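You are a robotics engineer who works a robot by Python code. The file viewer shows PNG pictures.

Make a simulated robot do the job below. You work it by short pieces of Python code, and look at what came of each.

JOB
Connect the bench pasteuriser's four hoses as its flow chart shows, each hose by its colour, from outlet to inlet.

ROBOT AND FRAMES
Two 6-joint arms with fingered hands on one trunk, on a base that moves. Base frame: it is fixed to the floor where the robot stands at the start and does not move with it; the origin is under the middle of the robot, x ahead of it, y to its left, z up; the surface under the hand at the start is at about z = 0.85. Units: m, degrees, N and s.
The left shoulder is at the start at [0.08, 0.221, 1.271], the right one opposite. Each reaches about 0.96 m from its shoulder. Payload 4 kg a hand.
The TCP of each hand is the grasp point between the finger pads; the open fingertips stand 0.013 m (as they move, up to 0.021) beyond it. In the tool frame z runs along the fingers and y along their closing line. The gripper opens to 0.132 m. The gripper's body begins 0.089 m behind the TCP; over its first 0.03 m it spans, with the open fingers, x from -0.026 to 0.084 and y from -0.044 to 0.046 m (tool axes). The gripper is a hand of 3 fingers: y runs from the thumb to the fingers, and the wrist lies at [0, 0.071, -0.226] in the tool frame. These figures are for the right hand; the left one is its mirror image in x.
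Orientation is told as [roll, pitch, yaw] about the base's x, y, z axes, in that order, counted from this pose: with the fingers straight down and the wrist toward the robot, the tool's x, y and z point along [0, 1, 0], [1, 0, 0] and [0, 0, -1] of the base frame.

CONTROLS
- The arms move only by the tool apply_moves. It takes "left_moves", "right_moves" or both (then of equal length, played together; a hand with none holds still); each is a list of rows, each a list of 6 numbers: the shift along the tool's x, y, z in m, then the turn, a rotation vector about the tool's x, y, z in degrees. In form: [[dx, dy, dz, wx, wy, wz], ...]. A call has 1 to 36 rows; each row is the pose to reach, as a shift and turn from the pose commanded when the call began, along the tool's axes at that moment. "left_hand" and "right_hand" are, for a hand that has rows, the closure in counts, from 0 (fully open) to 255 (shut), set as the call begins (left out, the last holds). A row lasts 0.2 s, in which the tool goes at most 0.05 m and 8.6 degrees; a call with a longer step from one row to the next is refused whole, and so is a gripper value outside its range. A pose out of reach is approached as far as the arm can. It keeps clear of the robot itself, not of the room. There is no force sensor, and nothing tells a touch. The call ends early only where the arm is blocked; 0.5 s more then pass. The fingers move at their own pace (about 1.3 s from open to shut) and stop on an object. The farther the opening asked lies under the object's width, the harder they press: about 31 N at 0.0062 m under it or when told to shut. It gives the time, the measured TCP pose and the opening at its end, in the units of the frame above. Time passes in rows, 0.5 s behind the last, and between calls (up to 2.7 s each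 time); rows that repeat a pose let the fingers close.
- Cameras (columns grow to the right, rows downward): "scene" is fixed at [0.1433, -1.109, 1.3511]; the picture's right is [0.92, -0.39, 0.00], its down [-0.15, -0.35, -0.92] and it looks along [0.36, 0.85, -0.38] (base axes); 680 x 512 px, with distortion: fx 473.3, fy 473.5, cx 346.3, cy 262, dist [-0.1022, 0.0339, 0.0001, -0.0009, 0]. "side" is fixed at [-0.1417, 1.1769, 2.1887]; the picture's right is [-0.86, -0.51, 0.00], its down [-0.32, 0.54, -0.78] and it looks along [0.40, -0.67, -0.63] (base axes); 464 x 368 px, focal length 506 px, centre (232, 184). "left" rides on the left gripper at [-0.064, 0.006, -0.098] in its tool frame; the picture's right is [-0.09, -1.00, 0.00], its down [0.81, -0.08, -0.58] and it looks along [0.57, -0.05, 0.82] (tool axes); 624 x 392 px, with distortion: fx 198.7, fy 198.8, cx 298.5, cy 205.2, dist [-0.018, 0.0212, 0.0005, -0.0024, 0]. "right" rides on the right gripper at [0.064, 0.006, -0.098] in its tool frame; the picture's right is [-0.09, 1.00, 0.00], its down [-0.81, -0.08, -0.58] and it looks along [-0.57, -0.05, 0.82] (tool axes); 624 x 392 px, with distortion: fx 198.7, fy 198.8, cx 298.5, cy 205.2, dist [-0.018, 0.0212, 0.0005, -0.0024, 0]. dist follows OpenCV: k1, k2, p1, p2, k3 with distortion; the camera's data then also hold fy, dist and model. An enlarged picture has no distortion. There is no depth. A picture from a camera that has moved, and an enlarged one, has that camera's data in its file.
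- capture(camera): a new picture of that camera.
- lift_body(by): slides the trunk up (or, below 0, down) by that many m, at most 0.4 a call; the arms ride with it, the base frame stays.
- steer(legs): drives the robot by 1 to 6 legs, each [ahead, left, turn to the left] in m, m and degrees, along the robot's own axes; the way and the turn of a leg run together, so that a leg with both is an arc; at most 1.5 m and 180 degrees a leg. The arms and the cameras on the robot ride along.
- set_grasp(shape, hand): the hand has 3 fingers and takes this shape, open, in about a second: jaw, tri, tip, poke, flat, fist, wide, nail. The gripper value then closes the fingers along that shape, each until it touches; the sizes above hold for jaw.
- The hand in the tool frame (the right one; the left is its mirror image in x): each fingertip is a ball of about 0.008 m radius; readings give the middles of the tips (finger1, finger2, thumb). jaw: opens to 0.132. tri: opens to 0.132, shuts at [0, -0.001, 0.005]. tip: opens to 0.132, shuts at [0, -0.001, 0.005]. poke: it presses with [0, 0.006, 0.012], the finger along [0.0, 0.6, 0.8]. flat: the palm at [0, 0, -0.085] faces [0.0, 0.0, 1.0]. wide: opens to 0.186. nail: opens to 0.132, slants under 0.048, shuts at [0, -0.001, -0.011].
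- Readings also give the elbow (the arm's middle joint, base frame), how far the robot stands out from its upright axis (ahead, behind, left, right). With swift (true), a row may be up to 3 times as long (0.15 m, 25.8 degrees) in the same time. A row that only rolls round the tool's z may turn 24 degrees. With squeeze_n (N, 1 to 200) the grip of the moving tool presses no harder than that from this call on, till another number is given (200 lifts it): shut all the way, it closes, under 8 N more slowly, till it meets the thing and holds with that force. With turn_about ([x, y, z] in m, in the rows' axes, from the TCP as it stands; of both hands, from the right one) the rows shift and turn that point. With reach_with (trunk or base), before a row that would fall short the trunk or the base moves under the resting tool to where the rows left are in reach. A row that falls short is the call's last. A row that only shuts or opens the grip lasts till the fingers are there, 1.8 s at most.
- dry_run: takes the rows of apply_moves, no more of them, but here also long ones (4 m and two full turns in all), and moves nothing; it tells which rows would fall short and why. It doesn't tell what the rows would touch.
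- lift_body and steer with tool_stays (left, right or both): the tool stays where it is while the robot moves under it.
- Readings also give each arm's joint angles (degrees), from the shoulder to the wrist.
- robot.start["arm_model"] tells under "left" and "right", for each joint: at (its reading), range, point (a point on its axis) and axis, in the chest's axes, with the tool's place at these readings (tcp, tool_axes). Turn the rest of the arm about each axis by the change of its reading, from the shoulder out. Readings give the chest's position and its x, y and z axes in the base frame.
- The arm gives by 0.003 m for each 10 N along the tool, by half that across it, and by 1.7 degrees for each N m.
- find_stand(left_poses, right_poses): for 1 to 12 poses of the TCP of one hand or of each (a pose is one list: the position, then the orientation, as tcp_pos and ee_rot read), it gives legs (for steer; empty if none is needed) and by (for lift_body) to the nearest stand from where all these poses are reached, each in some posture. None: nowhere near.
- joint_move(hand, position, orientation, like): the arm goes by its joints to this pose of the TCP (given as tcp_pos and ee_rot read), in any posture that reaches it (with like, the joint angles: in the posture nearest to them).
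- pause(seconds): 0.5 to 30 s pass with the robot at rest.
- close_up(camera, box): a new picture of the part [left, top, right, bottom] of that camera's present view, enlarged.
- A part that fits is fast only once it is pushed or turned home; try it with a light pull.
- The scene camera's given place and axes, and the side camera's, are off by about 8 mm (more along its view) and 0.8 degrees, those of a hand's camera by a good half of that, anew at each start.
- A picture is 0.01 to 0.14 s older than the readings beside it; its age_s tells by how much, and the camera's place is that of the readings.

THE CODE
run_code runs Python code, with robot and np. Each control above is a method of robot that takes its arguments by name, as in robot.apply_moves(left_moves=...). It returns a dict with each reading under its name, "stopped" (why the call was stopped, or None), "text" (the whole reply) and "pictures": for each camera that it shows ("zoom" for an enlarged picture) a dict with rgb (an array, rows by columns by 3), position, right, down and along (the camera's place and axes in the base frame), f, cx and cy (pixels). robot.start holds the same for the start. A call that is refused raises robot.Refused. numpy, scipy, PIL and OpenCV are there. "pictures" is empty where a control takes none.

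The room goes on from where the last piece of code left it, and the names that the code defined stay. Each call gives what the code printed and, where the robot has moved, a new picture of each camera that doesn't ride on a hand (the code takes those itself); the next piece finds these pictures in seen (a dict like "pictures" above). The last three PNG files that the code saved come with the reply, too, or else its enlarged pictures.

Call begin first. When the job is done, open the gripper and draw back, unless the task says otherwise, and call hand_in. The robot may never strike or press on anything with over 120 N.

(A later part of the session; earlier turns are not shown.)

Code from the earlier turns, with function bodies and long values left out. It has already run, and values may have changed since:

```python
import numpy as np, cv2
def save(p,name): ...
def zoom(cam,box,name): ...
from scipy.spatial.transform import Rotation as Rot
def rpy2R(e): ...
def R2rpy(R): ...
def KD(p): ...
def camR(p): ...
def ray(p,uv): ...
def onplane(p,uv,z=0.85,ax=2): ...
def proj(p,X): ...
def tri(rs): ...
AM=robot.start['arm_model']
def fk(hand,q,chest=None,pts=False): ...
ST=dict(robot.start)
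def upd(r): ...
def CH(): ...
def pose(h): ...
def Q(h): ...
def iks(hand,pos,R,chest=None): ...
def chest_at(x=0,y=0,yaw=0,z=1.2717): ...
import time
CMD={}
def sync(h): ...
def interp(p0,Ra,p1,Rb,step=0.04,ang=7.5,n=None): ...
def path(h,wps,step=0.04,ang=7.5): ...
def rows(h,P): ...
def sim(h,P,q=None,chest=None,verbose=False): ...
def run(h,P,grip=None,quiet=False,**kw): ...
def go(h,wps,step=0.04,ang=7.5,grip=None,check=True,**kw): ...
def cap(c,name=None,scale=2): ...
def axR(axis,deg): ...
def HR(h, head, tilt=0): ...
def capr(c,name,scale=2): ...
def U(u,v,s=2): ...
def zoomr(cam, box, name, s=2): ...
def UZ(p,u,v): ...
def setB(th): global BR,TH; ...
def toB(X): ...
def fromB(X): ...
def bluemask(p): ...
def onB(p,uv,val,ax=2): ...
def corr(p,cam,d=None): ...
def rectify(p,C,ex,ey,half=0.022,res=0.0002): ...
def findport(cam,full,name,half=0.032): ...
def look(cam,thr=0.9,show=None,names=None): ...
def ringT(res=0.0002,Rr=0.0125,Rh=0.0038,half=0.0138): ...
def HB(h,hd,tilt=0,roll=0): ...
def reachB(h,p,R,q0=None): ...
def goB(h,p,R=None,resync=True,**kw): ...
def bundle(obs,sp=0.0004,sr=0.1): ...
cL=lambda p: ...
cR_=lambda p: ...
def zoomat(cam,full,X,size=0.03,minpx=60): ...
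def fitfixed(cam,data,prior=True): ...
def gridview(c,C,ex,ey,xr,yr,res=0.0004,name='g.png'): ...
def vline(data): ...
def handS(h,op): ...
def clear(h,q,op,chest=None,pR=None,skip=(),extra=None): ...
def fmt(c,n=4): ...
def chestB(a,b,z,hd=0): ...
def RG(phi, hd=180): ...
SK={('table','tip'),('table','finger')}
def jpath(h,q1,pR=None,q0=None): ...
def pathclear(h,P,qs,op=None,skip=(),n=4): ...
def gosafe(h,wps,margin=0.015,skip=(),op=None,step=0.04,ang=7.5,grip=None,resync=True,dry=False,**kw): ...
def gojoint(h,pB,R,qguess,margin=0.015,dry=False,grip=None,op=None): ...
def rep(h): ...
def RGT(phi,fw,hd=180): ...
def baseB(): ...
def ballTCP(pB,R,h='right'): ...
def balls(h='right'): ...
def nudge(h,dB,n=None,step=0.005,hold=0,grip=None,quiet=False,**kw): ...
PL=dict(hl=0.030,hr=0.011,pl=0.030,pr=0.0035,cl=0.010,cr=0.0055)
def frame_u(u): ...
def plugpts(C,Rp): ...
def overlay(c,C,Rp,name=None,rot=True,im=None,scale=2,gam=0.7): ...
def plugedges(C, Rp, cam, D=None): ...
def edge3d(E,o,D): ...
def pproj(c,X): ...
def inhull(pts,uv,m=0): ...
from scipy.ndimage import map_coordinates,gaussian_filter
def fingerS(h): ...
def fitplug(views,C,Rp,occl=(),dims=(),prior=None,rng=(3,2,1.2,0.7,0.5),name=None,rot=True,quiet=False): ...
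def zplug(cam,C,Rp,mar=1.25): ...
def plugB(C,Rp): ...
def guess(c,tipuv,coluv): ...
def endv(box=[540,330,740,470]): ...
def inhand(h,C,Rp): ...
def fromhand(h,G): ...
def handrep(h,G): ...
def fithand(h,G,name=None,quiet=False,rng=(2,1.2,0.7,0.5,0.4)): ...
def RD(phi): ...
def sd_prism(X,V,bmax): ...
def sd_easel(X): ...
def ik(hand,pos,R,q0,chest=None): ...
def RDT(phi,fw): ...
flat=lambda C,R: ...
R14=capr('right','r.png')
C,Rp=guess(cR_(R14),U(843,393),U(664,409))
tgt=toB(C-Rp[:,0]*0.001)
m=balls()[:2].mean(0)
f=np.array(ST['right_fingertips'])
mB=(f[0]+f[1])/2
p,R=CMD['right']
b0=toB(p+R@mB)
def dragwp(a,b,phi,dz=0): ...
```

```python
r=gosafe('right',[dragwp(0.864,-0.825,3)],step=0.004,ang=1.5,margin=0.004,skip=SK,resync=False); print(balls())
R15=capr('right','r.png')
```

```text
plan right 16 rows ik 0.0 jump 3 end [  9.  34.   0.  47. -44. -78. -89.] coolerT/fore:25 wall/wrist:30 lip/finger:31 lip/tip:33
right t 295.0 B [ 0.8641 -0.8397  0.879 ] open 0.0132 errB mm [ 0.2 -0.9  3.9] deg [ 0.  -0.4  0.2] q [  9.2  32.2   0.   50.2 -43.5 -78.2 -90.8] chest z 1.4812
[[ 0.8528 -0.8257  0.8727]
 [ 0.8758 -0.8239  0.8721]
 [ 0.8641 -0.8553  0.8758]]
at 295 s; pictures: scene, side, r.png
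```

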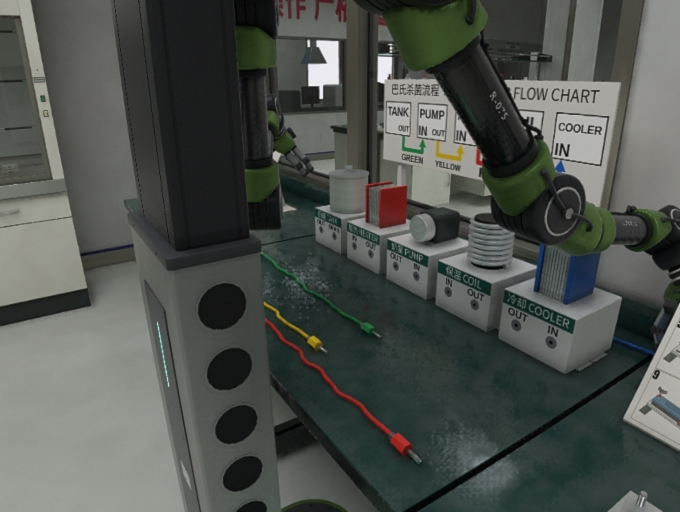

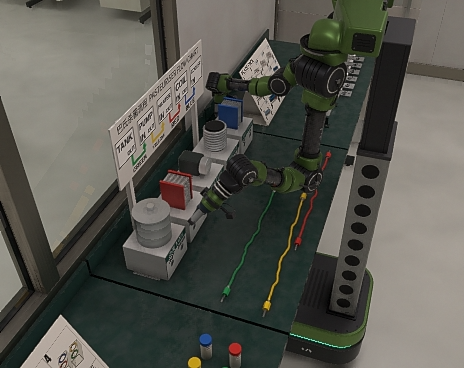

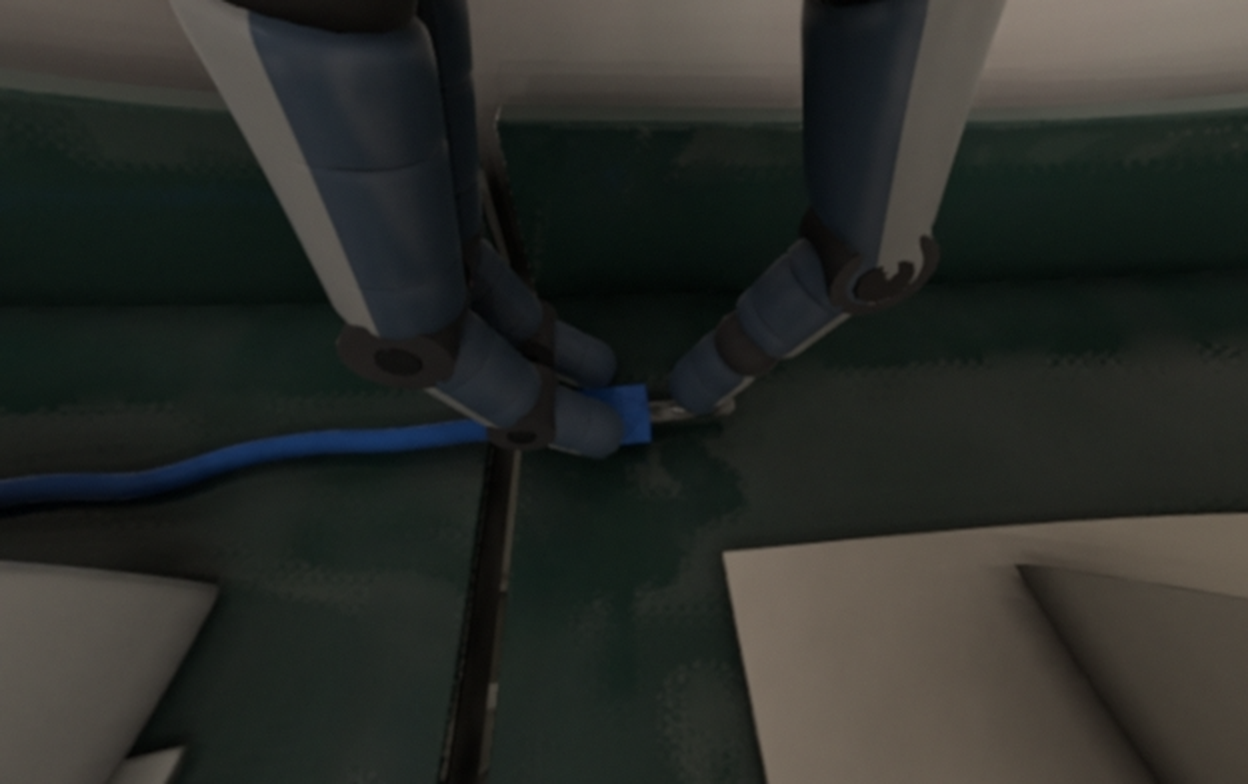

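```python
def dragwp2(a,b,phi,hd,dz=0):
    Rn=axR([0,0,1],hd)@axR(BR[:,0],-(phi-13))@R
    return (np.array([a,b,b0[2]+dz])-toB(Rn@mB),Rn)
r=gosafe('right',[dragwp2(0.856,-0.795,0,-10,0.0005),dragwp2(0.848,-0.773,-3,-24,0.0005)],step=0.003,ang=1.5,margin=0.004,skip=SK,resync=False); print(balls())
Z=zoomr('right',[400,300,820,560],'z1.png')
if r:
    nudge('right',(0,-0.003,0.035),step=0.006)
    R16=capr('right','r.png')
```

```text
plan right 21 rows ik 0.0 jump 3 end [  6.  33.   0.  49. -35. -94. -71.] coolerT/fore:12 cooler/cam:14 cooler/finger:16 cooler/palm:24
right t 299.8 B [ 0.8412 -0.786   0.8745] open 0.0117 errB mm [-0.9 -0.   0.4] deg [-0.1  0.2  0.3] q [  6.6  31.8   0.   51.4 -35.3 -95.1 -71.6] chest z 1.4814
[[ 0.8347 -0.7705  0.8713]
 [ 0.8578 -0.7786  0.8696]
 [ 0.836  -0.7985  0.8705]]
right t 301.9 B [ 0.8408 -0.7913  0.9103] open 0.0137 errB mm [-1.3 -2.3  1.2] deg [-0.1  0.2  0.4] q [   7.    30.4    0.    59.7  -35.9 -100.5  -76. ] chest z 1.4814
at 302 s; pictures: scene, side, z1.png, r.png
```

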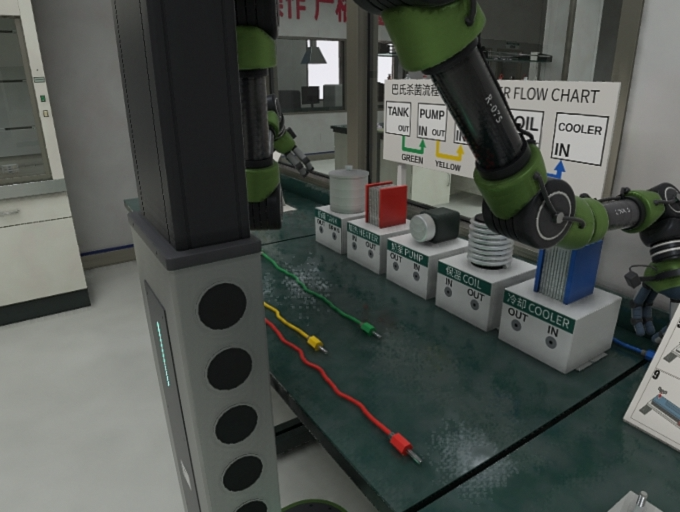

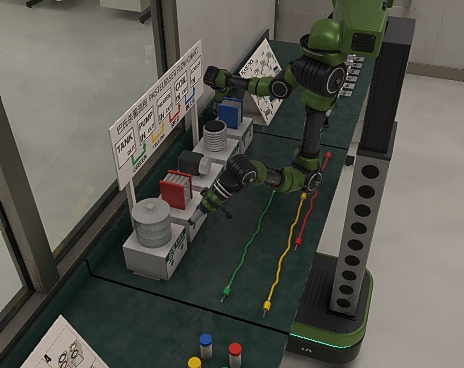

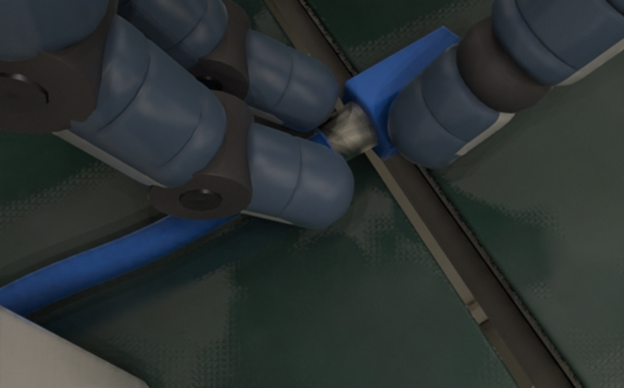

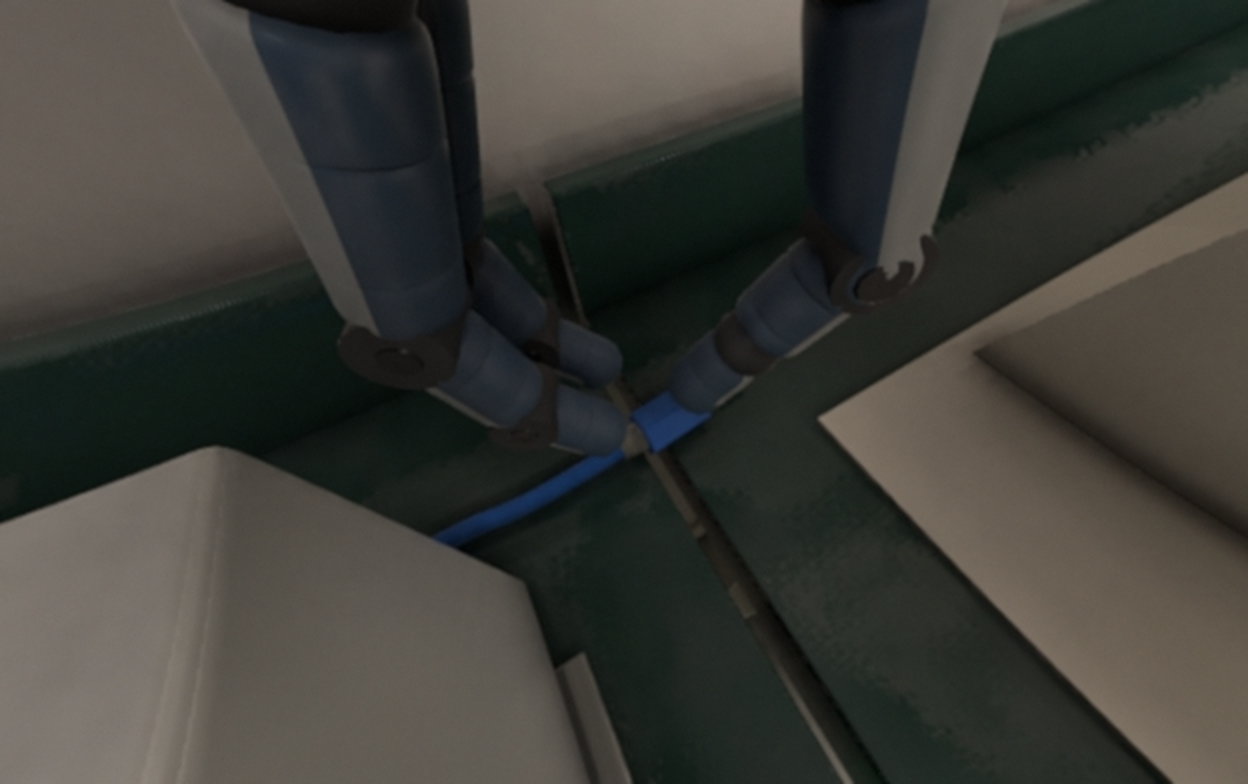

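```python
for hd in (66,70,74):
    q,e=ik('right',fromB((0.858,-0.803,0.848)),HB('right',hd,0),[6,17,0,72,-12,-50,-161]); print(hd,np.round(q),round(e,4),fmt(clear('right',q,0.05,pR=(fromB((0.858,-0.803,0.848)),HB('right',hd,0)),skip=SK),5))
r=gosafe('right',[((0.855,-0.80,0.94),HB('right',20,0)),((0.852,-0.80,0.90),HB('right',68,0))],step=0.012,ang=5,margin=0.004)
if r:
    R17=capr('right','r.png')
```

```text
66 [  12.   21.    0.   64.  -11.  -46. -162.] 0.0 lip/finger:13 coolerT/fore:26 cooler/finger:32 lip/tip:34 coolerT/wrist:35
70 [  13.   20.    0.   64.   -7.  -45. -169.] 0.0 lip/finger:12 coolerT/fore:29 easel/wrist:33 lip/tip:33 cooler/finger:35
74 [  13.   20.    0.   64.   -6.  -45. -172.] 0.0059 lip/finger:11 coolerT/fore:29 easel/wrist:32 lip/tip:33 wall/finger:38
plan right 19 rows ik 0.0 jump 6 end [  12.   18.    0.   76.   -8.  -55. -167.] cooler/finger:14 lip/finger:29 coolerT/fore:31 easel/wrist:33
right t 306.2 B [ 0.853  -0.7975  0.8991] open 0.0137 errB mm [ 1.   2.5 -0.9] deg [ 0.   0.  -0.4] q [  12.    17.5    0.    77.2   -8.6  -55.4 -166.5] chest z 1.4814
at 306 s; pictures: scene, side, r.png
```

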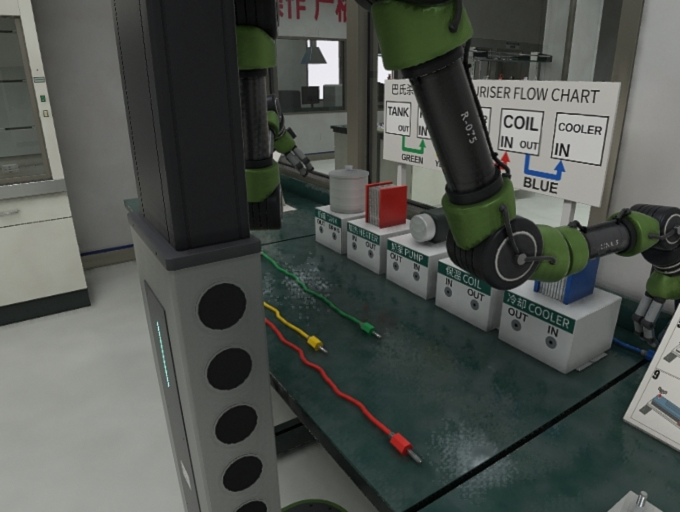

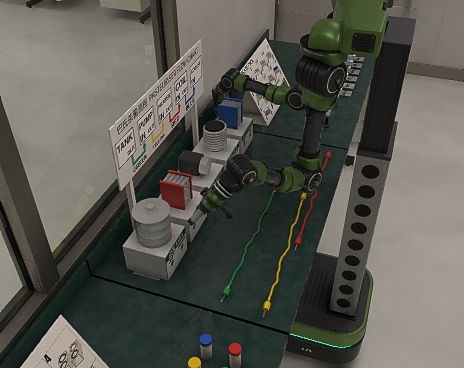

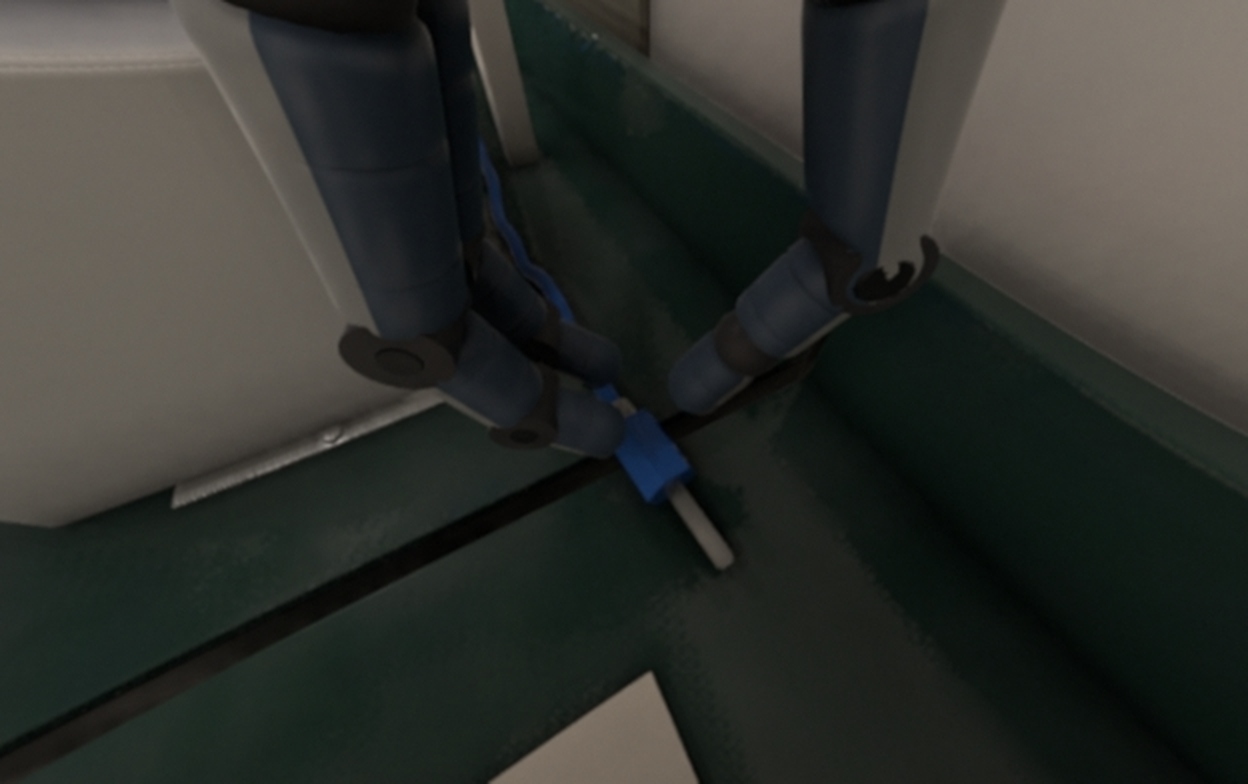

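```python
C,Rp=guess(cR_(R17),U(727,568),U(616,398)); print(plugB(C,Rp))
v=zplug('right',C,Rp); C,Rp,_=fitplug([v],C,Rp,occl=fingerS('right'),prior=lambda C,R:[(C[2]-0.859)/0.0005]); print(plugB(C,Rp))
pt=toB(C+Rp[:,0]*0.033); print(pt)
Rh=HB('right',10,0); f1=np.array(ST['right_fingertips'][0])
def f1wp(a,b,z): return (np.array([a,b,z])-toB(Rh@f1),Rh)
r=gosafe('right',[((0.86,-0.81,0.93),HB('right',30,0)),f1wp(pt[0]+0.017,pt[1],0.895),f1wp(pt[0]+0.017,pt[1],0.868)],step=0.012,ang=5,margin=0.004,skip=SK)
if r: print(balls()); R18=capr('right','r.png')
```

```text
C [ 0.8516 -0.8024  0.859 ] head -87.2 pitch 0.0 roll 0.0
fit n [81] rms 0.088 sd mm [0.05 0.07 0.22] deg [0.26 0.24 0.11] {}
C [ 0.8503 -0.8039  0.8601] head -85.0 pitch 0.6 roll -8.9
[ 0.8532 -0.8367  0.8604]
plan right 16 rows ik 0.0 jump 6 end [ 11.  37.   0.  42. -40. -68. -98.] cooler/finger:25 lip/finger:26 lip/tip:28 coolerT/fore:33
right t 309.9 B [ 0.8838 -0.8492  0.8732] open 0.0137 errB mm [-0.8 -0.7  0. ] deg [ 0.3 -0.   0.1] q [ 11.4  35.2   0.   45.  -39.6 -69.  -99.8] chest z 1.4814
[[ 0.8694 -0.8375  0.8681]
 [ 0.8926 -0.8328  0.8681]
 [ 0.8868 -0.8652  0.8687]]
at 310 s; pictures: scene, side, r.png
```

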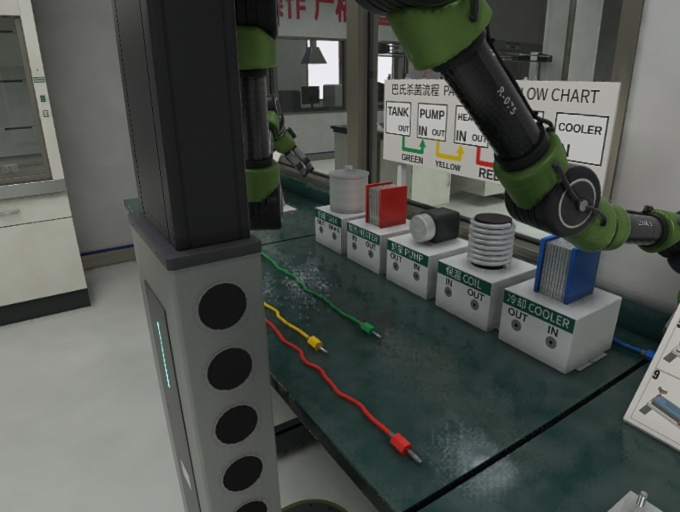

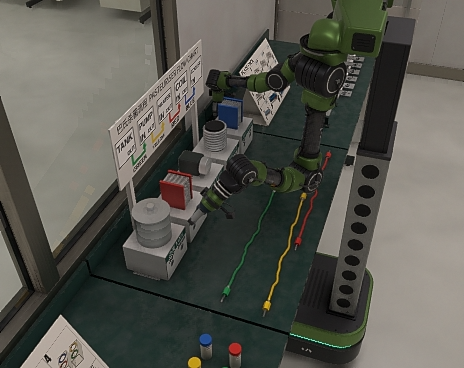

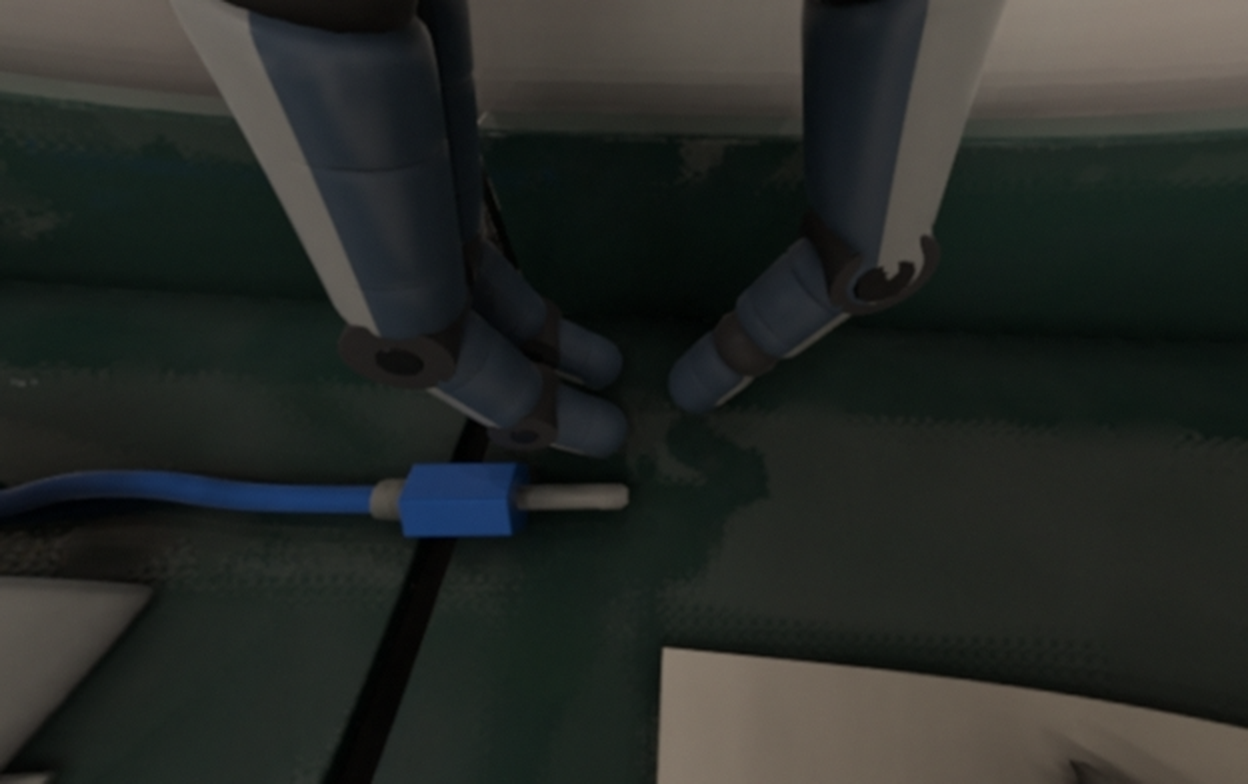

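```python
nudge('right',(0,-0.002,-0.006)); print(balls())
r=gosafe('right',[(toB(CMD['right'][0])+[-0.03,0.002,0],None)],step=0.004,margin=0.003,skip=SK,resync=False)
nudge('right',(0.008,0,0.002)); 
R19=capr('right','r.png')
```

```text
right t 310.6 B [ 0.8842 -0.8518  0.8672] open 0.0137 errB mm [-0.3 -1.4  0. ] deg [ 0.4 -0.1  0.3] q [ 11.5  36.1   0.   42.2 -40.1 -67.5 -98.6] chest z 1.4814
[[ 0.8698 -0.8401  0.8621]
 [ 0.893  -0.8354  0.8621]
 [ 0.8873 -0.8678  0.8627]]
plan right 8 rows ik 0.0 jump 2 end [  12.   30.    0.   53.  -39.  -71. -102.] lip/finger:30 lip/tip:32 coolerT/fore:32 wall/wrist:38
right t 312.5 B [ 0.8555 -0.849   0.8671] open 0.0137 errB mm [ 0.9 -0.6 -0.1] deg [ 0.3 -0.   0.2] q [  11.9   28.7    0.    54.9  -38.8  -71.2 -102.4] chest z 1.4814
right t 313.5 B [ 0.8615 -0.8508  0.8697] open 0.0137 errB mm [-1.  -2.4  0.5] deg [0.3 0.1 0.2] q [  11.8   30.2    0.    52.7  -38.9  -70.8 -102. ] chest z 1.4814
at 314 s; pictures: scene, side, r.png
```

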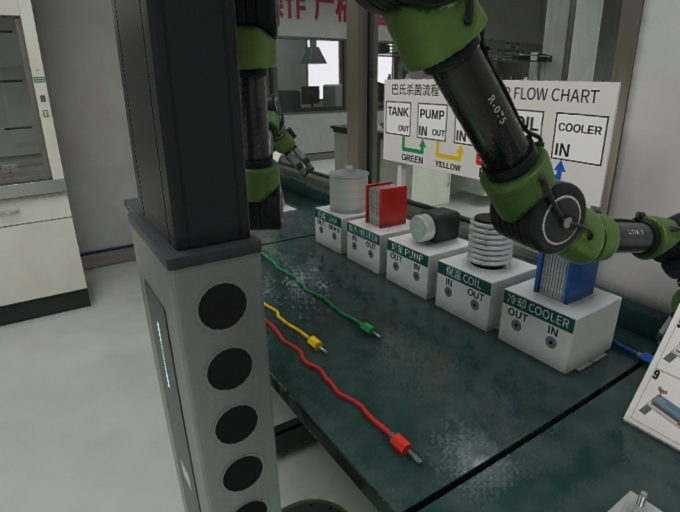

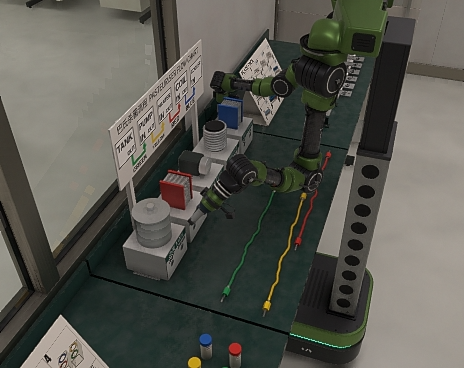

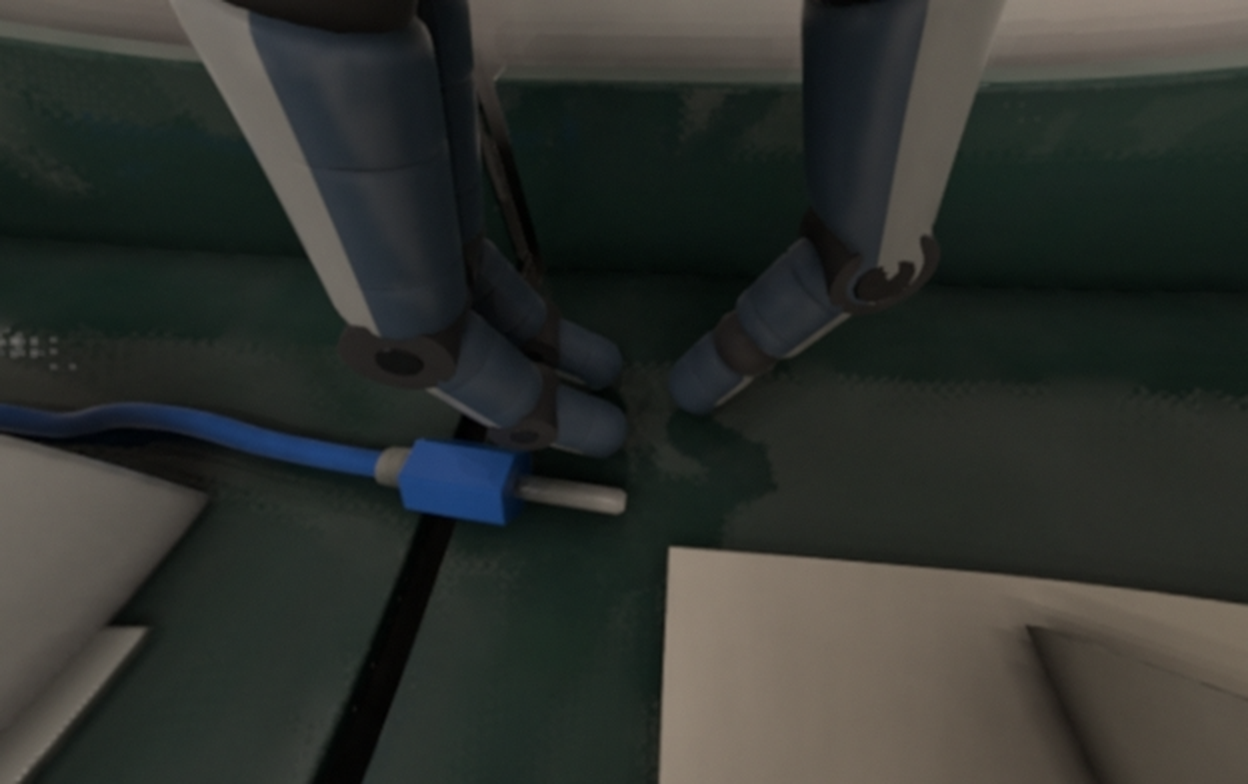

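```python
r=gosafe('right',[(toB(CMD['right'][0])+[-0.008,0.001,-0.002],None),(toB(CMD['right'][0])+[-0.030,0.003,-0.002],None)],step=0.004,margin=0.003,skip=SK,resync=False)
nudge('right',(0.010,0,0.003)); 
R20=capr('right','r.png')
```

```text
plan right 9 rows ik 0.0 jump 1 end [  12.   25.    0.   60.  -39.  -73. -104.] coolerT/fore:28 easel/cam:40 easel/wrist:42 coolerT/wrist:43
right t 315.7 B [ 0.8329 -0.8467  0.8667] open 0.0137 errB mm [ 0.4 -1.3 -0.5] deg [ 0.3 -0.   0.2] q [  12.1   24.3    0.    61.8  -38.3  -73.1 -104.2] chest z 1.4814
right t 316.7 B [ 0.8417 -0.846   0.8701] open 0.0137 errB mm [-0.9 -0.6 -0.1] deg [0.3 0.1 0.2] q [  11.8   25.9    0.    59.8  -38.4  -73.  -103.9] chest z 1.4814
at 317 s; pictures: scene, side, r.png
```

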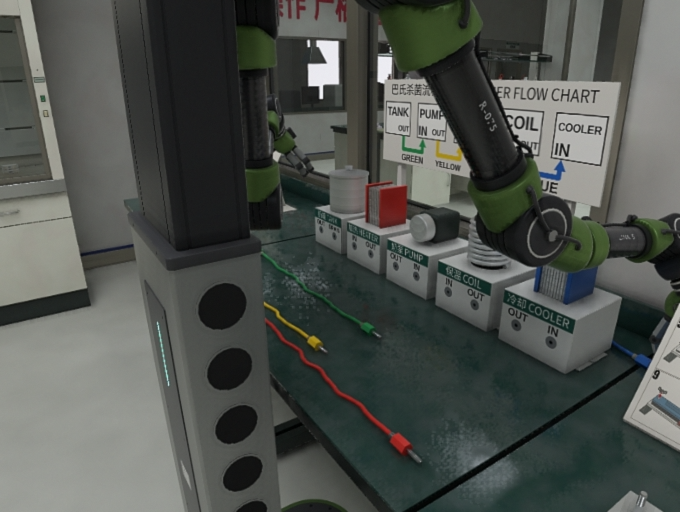

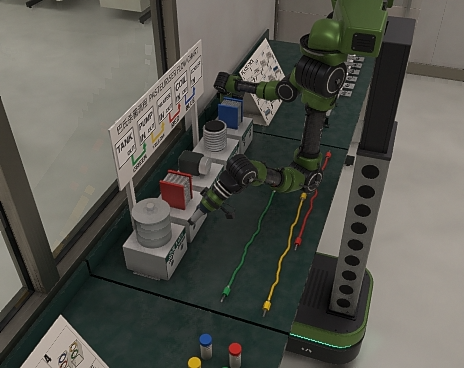

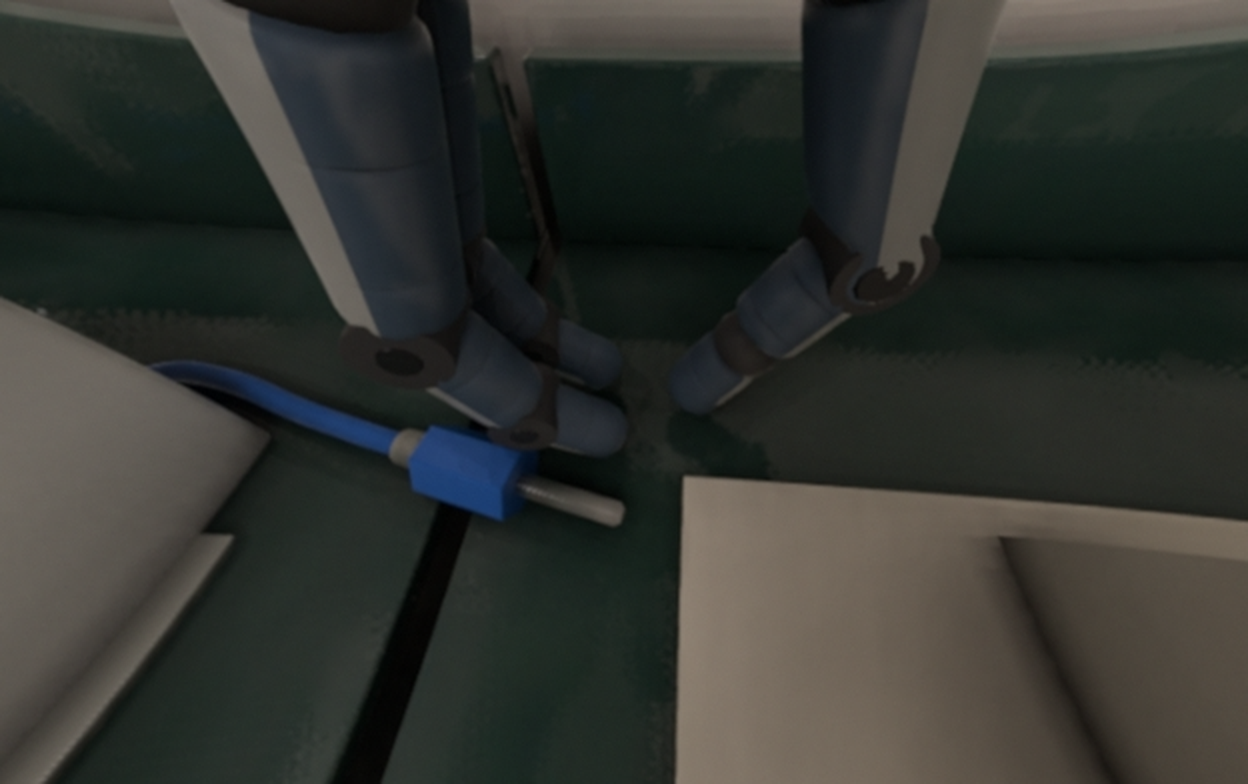

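```python
C,Rp=guess(cR_(R20),U(624,515),U(392,446)); print(plugB(C,Rp))
Cb=toB(C)
r=gosafe('right',[((0.845,-0.835,0.91),None),((0.835,-0.81,0.93),HB('right',40,0)),((Cb[0],Cb[1],0.90),HB('right',70,0))],step=0.012,ang=5,margin=0.004,skip=SK)
if r:
    print(fmt(clear('right',Q('right'),0.132,pR=pose('right'))))
    r=upd(robot.set_grasp(shape='nail',hand='right')); nudge('right',(0,0,0),grip=188)
    v=zplug('right',C,Rp); C,Rp,_=fitplug([v],C,Rp,occl=fingerS('right'),prior=lambda C,R:[(C[2]-0.859)/0.0005],name='a.png'); print(plugB(C,Rp))
    R21=capr('right','r.png')
```

```text
C [ 0.8168 -0.7986  0.859 ] head -101.6 pitch 0.0 roll 0.0
plan right 16 rows ik 0.0 jump 6 end [  13.   12.    0.   84.   -6.  -57. -171.] easel/cam:22 cooler/finger:28 coolerT/fore:31 easel/wrist:34
right t 320.4 B [ 0.818  -0.7985  0.9006] open 0.0137 errB mm [1.2 0.1 0.6] deg [-0.1 -0.2  0.1] q [  13.2   11.9    0.    85.2   -5.7  -57.1 -171.2] chest z 1.4818
cooler/finger:23 cooler/tip:24 lip/finger:32 lip/tip:34
right t 323.4 B [ 0.8179 -0.7984  0.9007] open 0.0343 errB mm [1.1 0.2 0.7] deg [ 0.  -0.2  0. ] q [  13.2   11.9    0.    85.2   -5.6  -57.1 -171.2] chest z 1.4818
fit n [104] rms 0.097 sd mm [0.03 0.08 0.15] deg [0.28 0.27 0.05] {}
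C [ 0.8161 -0.799   0.86  ] head -102.8 pitch 1.5 roll 0.2
at 323 s; pictures: scene, side, a.png, r.png
```

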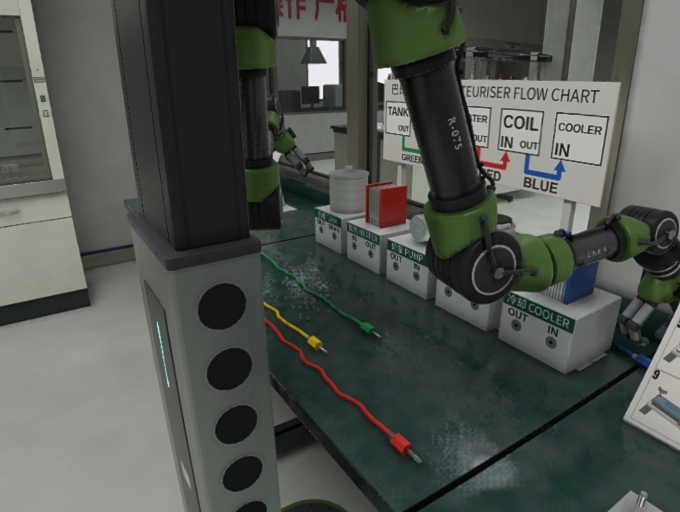

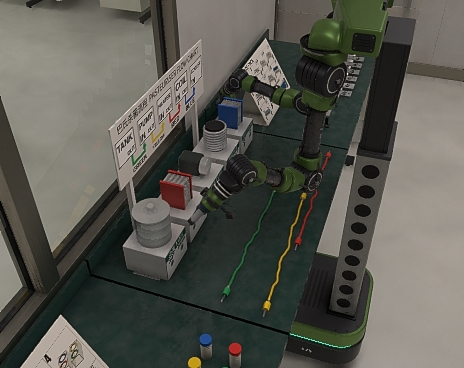

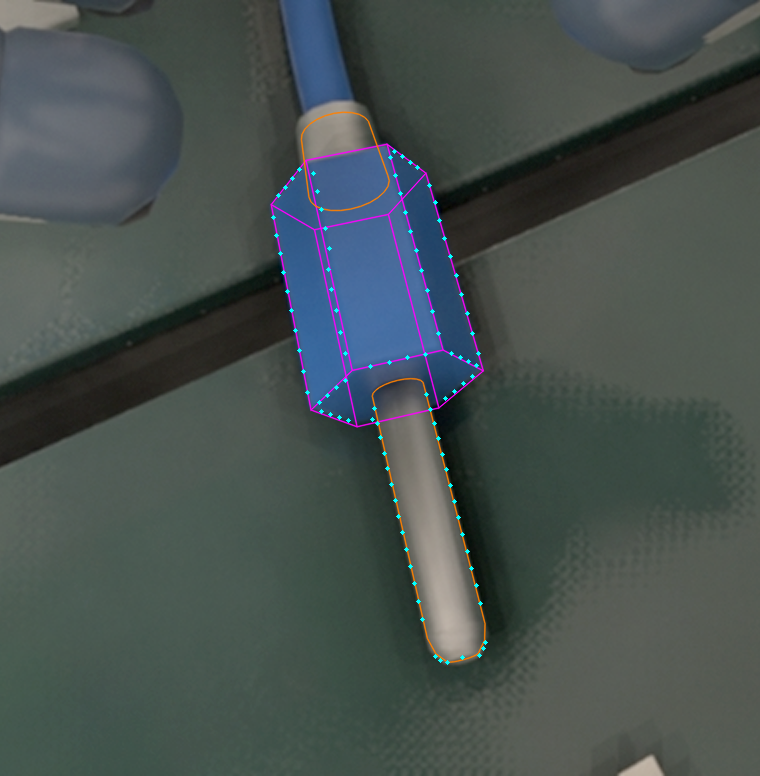

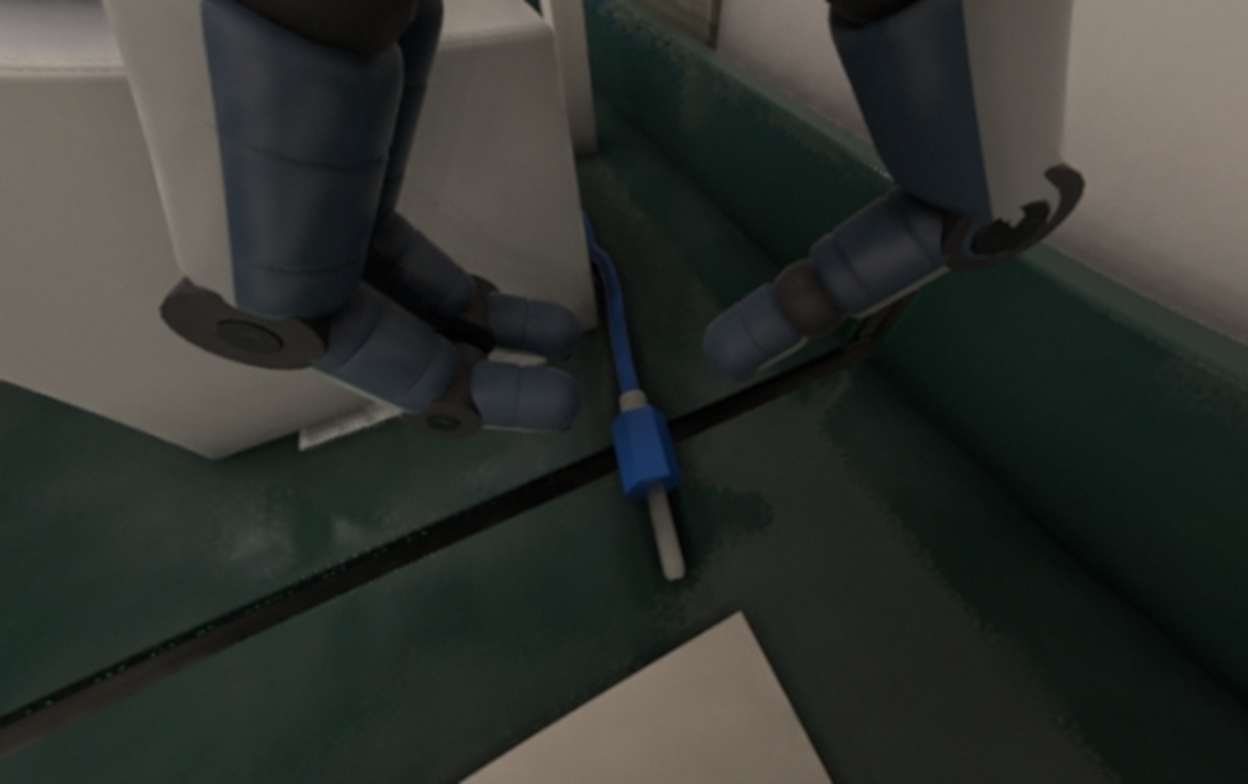

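```python
def servo(h,target,getp,tol=0.0006,it=4,step=0.005,axes=(1,1,1),quiet=True):
    for i in range(it):
        e=(np.array(target)-getp())*np.array(axes)
        if np.abs(e).max()<tol: break
        r=nudge(h,e,step=step,quiet=quiet)
        if r['stopped']: break
    return (np.array(target)-getp())*np.array(axes)
def midtip(h): b=balls(h); return ((b[0]+b[1])/2+b[2])/2
def pinch(h,Cb,zb=0.8598,press=0.0012):
    servo(h,(Cb[0],Cb[1],0.872),lambda:midtip(h),tol=0.001,it=2,step=0.01)
    e=servo(h,(Cb[0],Cb[1],zb+0.002),lambda:midtip(h),tol=0.0008,it=3)
    nudge(h,(0,0,-0.002-press+e[2]),quiet=True); print('down',balls(h)[:,2],midtip(h)-Cb)
    nudge(h,(0,0,0),grip=255,squeeze_n=5,quiet=True); print('shut',ST[h+'_opening'],balls(h)[:,2])
sync('right')
Cb=toB(C); pinch('right',Cb)
nudge('right',(0,0,0.015),step=0.005); nudge('right',(0,0,0),grip=255,squeeze_n=12,hold=3)
p,R=pose('right'); G=(np.array([0,0,-0.011]),np.array([[1,0,0],[0,-1,0],[0,0,-1.]]))
G=fithand('right',G,'a.png',rng=(3,2,1.2,0.7,0.5)); print(ST['right_fingertips'])
```

```text
down [0.8596 0.8605 0.8606] [-0.0011  0.0014  0.0003]
shut 0.018 [0.86   0.8592 0.8611]
right t 329.1 B [ 0.8132 -0.7981  0.8616] open 0.0179 errB mm [-1.8  0.4 -2.7] deg [0. 0. 0.] q [  13.4   11.5    0.    79.4   -5.9  -51.  -170.6] chest z 1.4818
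right t 329.9 B [ 0.8135 -0.7983  0.8619] open 0.0179 errB mm [-1.5  0.2 -2.4] deg [0. 0. 0.] q [  13.4   11.6    0.    79.4   -5.9  -51.  -170.6] chest z 1.4818
fit n [37] rms 0.157 sd mm [0.11 0.28 0.47] deg [0.68 0.55 0.24] {}
C [ 0.8134 -0.7966  0.8681] head -111.3 pitch -0.4 roll -14.0 inhand mm [-1.6  0.7 -6.2] yaw 1.3 pitch-up -0.3
[[0.0117, 0.0148, -0.0117], [-0.0123, 0.0175, -0.0109], [-0.0001, -0.0174, -0.013]]
at 330 s; pictures: scene, side, a.png
```

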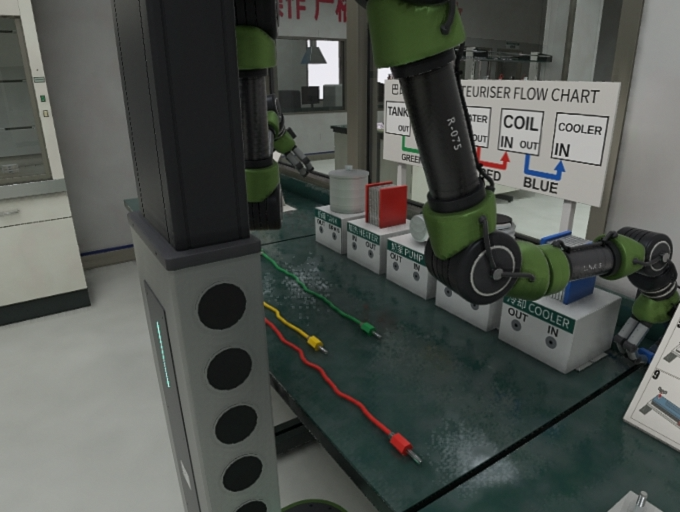

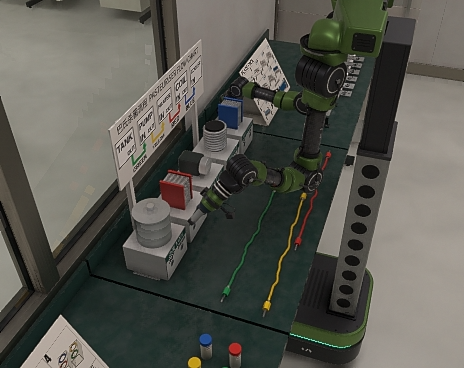

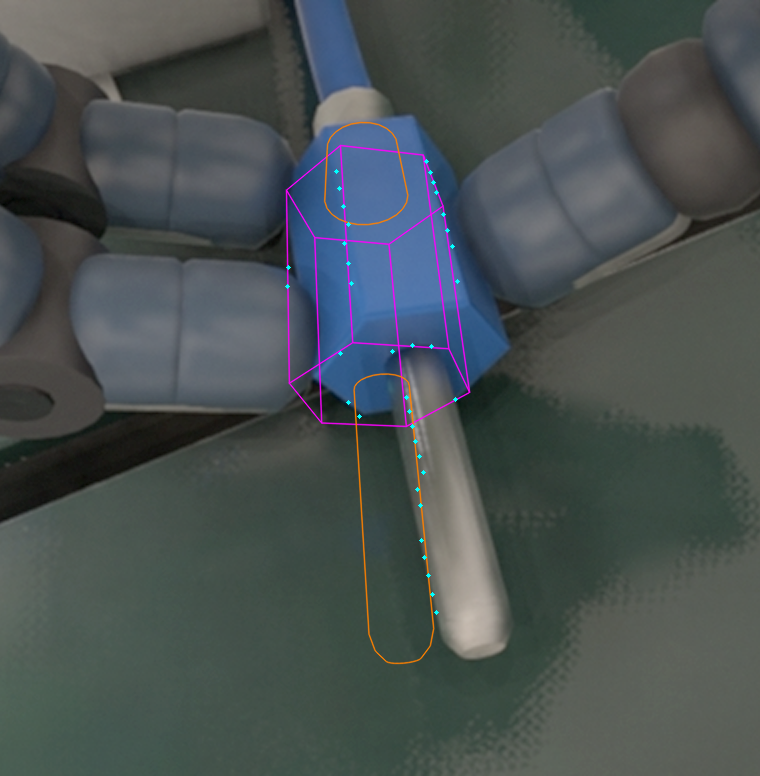

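```python
def coarse(c,C,Rp,occl,dC=0.004,dA=10,n=3000,fixz=False,seed=0):
    im=gaussian_filter(c['rgb'].astype(np.float32)**0.8,(1.5,1.5,0)); gy,gx=np.gradient(im,axis=(0,1))
    cam=np.array(c['position']); rs=np.random.RandomState(seed)
    def prep(C,Rp):
        E=plugedges(C,Rp,cam); P,T=edge3d(E,Rp.T@(cam-C),PL); X=C+P@Rp.T; ok=np.ones(len(E),bool)
        for s in occl:
            s=np.array(s); v=X-cam; L=np.linalg.norm(v,axis=1); v=v/L[:,None]; al=v@(s[:3]-cam); dd=np.linalg.norm(cam+v*al[:,None]-s[:3],axis=1); ok&=~((dd<s[3])&(al<L+0.004))
        return P[ok],T[ok]
    def score(C,Rp,P,T):
        X=C+P@Rp.T; uv=pproj(c,X); t=pproj(c,X+1e-4*T@Rp.T)-uv; t/=np.linalg.norm(t,axis=1)[:,None]
        x=np.clip(np.round(uv[:,0]).astype(int),0,im.shape[1]-1); y=np.clip(np.round(uv[:,1]).astype(int),0,im.shape[0]-1)
        g=np.linalg.norm(gx[y,x]*(-t[:,1:2])+gy[y,x]*t[:,0:1],axis=1); return np.minimum(g,2.0).mean()
    P,T=prep(C,Rp); pop=[(np.zeros(6))]; sc=np.array([dC]*3+[np.radians(dA)]*3)*[1,1,0.1 if fixz else 1,1,0.1 if fixz else 0.6,1]
    F=frame_u(Rp[:,0]); ap=lambda x:(C+x[:3],Rot.from_rotvec(F@x[3:]).as_matrix()@Rp)
    X=rs.uniform(-1,1,(n,6))*sc
    for k,s in enumerate((0.3,0.15,0.08,0.04)):
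        v=np.array([score(*ap(x),P,T) for x in X]); top=X[np.argsort(-v)[:max(5,40>>k)]]
        X=np.r_[top,top[rs.randint(len(top),size=n//3)]+rs.normal(size=(n//3,6))*sc*s]
    v=np.array([score(*ap(x),P,T) for x in X]); return ap(X[v.argmax()])
def fithand(h,G,name=None,quiet=False,search=False,rng=(1.2,0.7,0.5,0.4)):
    C,Rp=fromhand(h,G); v=zplug(h,C,Rp,1.4 if search else 1.25); oc=fingerS(h)
    if search: C,Rp=coarse(v,C,Rp,oc)
    C,Rp,_=fitplug([v],C,Rp,occl=oc,name=name,quiet=quiet,rng=rng); G=inhand(h,C,Rp); print(plugB(C,Rp),handrep(h,G)); return G
G=(np.array([0,0,-0.011]),np.array([[1,0,0],[0,-1,0],[0,0,-1.]]))
t0=time.time(); G=fithand('right',G,'a.png',search=True); print(time.time()-t0)
```

```text
fit n [94] rms 0.101 sd mm [0.03 0.09 0.11] deg [0.28 0.25 0.07] {}
C [ 0.8141 -0.7996  0.8759] head -105.0 pitch 2.5 roll -2.0 inhand mm [  1.   -1.1 -14. ] yaw -5.0 pitch-up 2.5
5.0596253871917725
at 330 s; pictures: a.png
```

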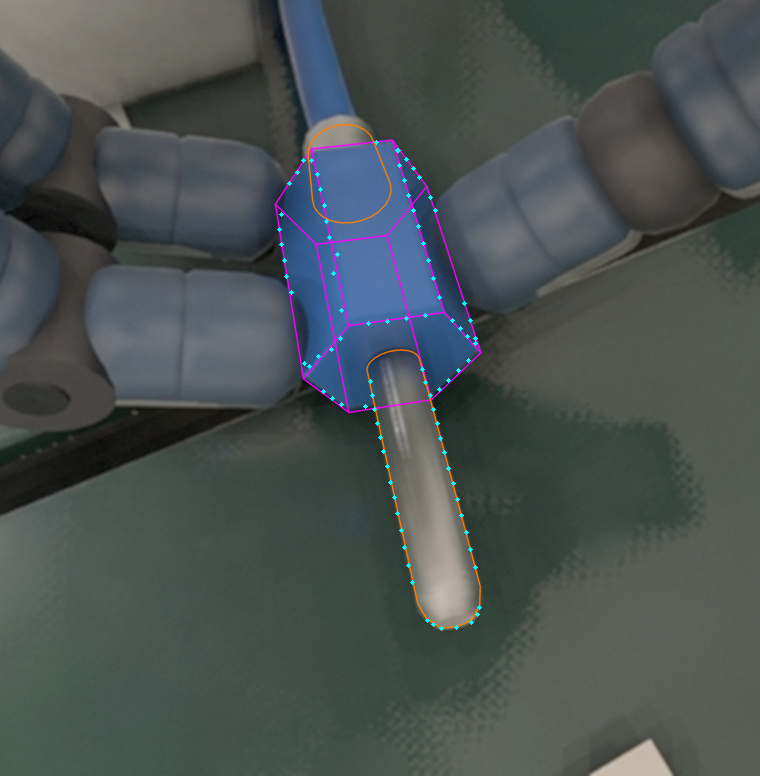

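```python
wps=[((0.835,-0.80,0.93),HB('right',71,-4)),((0.85,-0.805,1.0),HB('right',73,-10)),((0.85,-0.84,1.13),HB('right',78,-22)),((0.85,-0.90,1.19),HB('right',82,-35)),((0.85,-1.0,1.21),HB('right',85,-48))]
gosafe('right',wps,step=0.012,ang=3,margin=0.004,skip=SK,op=0.045,dry=True)
sync('right'); P=path('right',[(fromB(p),R) for p,R in wps],0.03,8); print(sim('right',P)[2].round())
r=gosafe('right',wps[:2],step=0.008,ang=3,margin=0.004,skip=SK,op=0.045)
if r: G=fithand('right',G); print(ST['right_fingertips']); R22=capr('right','r.png')
```

```text
plan right 41 rows ik 0.115 jump 2 end [  11.   30.    0.   80.  -65.  -59. -172.] easel/finger:25 easel/tip:29 cooler/finger:30 easel/cam:32
NOT RUN
[[  13.   13.    0.   81.   -7.  -54. -171.]
 [  12.   14.    0.   83.   -9.  -58. -171.]
 [  11.   16.    0.   85.  -10.  -61. -171.]
 [  10.   17.    0.   86.  -11.  -65. -172.]
 [   9.   18.    0.   88.  -14.  -68. -172.]
 [   8.   20.    0.   89.  -16.  -71. -172.]
 [   8.   21.    0.   91.  -19.  -74. -172.]
 [   7.   22.    0.   93.  -22.  -77. -172.]
 [   6.   24.    0.   94.  -25.  -79. -172.]
 [   6.   25.    0.   95.  -28.  -81. -172.]
 [   5.   27.    0.   96.  -30.  -83. -172.]
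 [   5.   28.    0.   95.  -36.  -81. -172.]
 [   5.   29.    0.   93.  -42.  -79. -172.]
 [   5.   30.    0.   91.  -48.  -76. -172.]
 [   6.   30.    0.   88.  -52.  -72. -172.]
 [   8.   30.    0.   86.  -57.  -68. -172.]
 [   9.   30.    0.   83.  -61.  -63. -172.]
 [  11.   30.    0.   80.  -65.  -59. -172.]]
plan right 18 rows ik 0.0089 jump 1 end [   8.   20.    0.   89.  -16.  -71. -172.] cooler/finger:30 easel/cam:32 coolerT/fore:33 easel/wrist:33
NOT RUN
at 330 s; pictures: none, as the robot has not moved
```

```python
rg7=AM['right']['range'][6]; AM['right']['range'][6]=[-260,172]
for p in [(0.85,-0.805,1.0),(0.85,-0.84,1.13),(0.85,-1.0,1.21)]:
    for tl in (20,0,-20,-45):
        print(p,tl,[ (hd,int(round(ik('right',fromB(p),HB('right',hd,tl),[10,25,0,90,-20,-70,-170])[0][6]))) for hd in (30,50,70,90)], ik('right',fromB(p),HB('right',60,tl),[10,25,0,90,-20,-70,-170])[0].round())
AM['right']['range'][6]=rg7
```

```text
(0.85, -0.805, 1.0) 20 [(30, -126), (50, -151), (70, -175), (90, -196)] [  20.   17.    0.   93.    9.  -66. -163.]
(0.85, -0.805, 1.0) 0 [(30, -131), (50, -151), (70, -172), (90, -195)] [  12.   20.    0.   90.  -13.  -72. -161.]
(0.85, -0.805, 1.0) -20 [(30, -134), (50, -152), (70, -171), (90, -193)] [   4.   24.    0.   81.  -33.  -76. -161.]
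(0.85, -0.805, 1.0) -45 [(30, -124), (50, -149), (70, -167), (90, -186)] [  -4.   31.    0.   61.  -56.  -78. -158.]
(0.85, -0.84, 1.13) 20 [(30, -135), (50, -154), (70, -172), (90, -190)] [  24.   26.    0.  102.   11.  -85. -163.]
(0.85, -0.84, 1.13) 0 [(30, -143), (50, -160), (70, -177), (90, -195)] [  16.   29.    0.  100.  -10.  -89. -168.]
(0.85, -0.84, 1.13) -20 [(30, -149), (50, -165), (70, -182), (90, -200)] [   8.   31.    0.   93.  -30.  -90. -173.]
(0.85, -0.84, 1.13) -45 [(30, -151), (50, -169), (70, -185), (90, -203)] [  -0.   34.    0.   79.  -53.  -88. -177.]
(0.85, -1.0, 1.21) 20 [(30, -148), (50, -165), (70, -182), (90, -200)] [  39.   43.    0.   86.   21.  -89. -174.]
(0.85, -1.0, 1.21) 0 [(30, -155), (50, -172), (70, -189), (90, -206)] [  31.   44.    0.   88.    0.  -91. -181.]
(0.85, -1.0, 1.21) -20 [(30, -161), (50, -179), (70, -196), (90, -213)] [  24.   43.    0.   86.  -20.  -89. -187.]
(0.85, -1.0, 1.21) -45 [(30, -163), (50, -183), (70, -201), (90, -221)] [  16.   41.    0.   80.  -44.  -82. -192.]
at 330 s; pictures: none, as the robot has not moved
```

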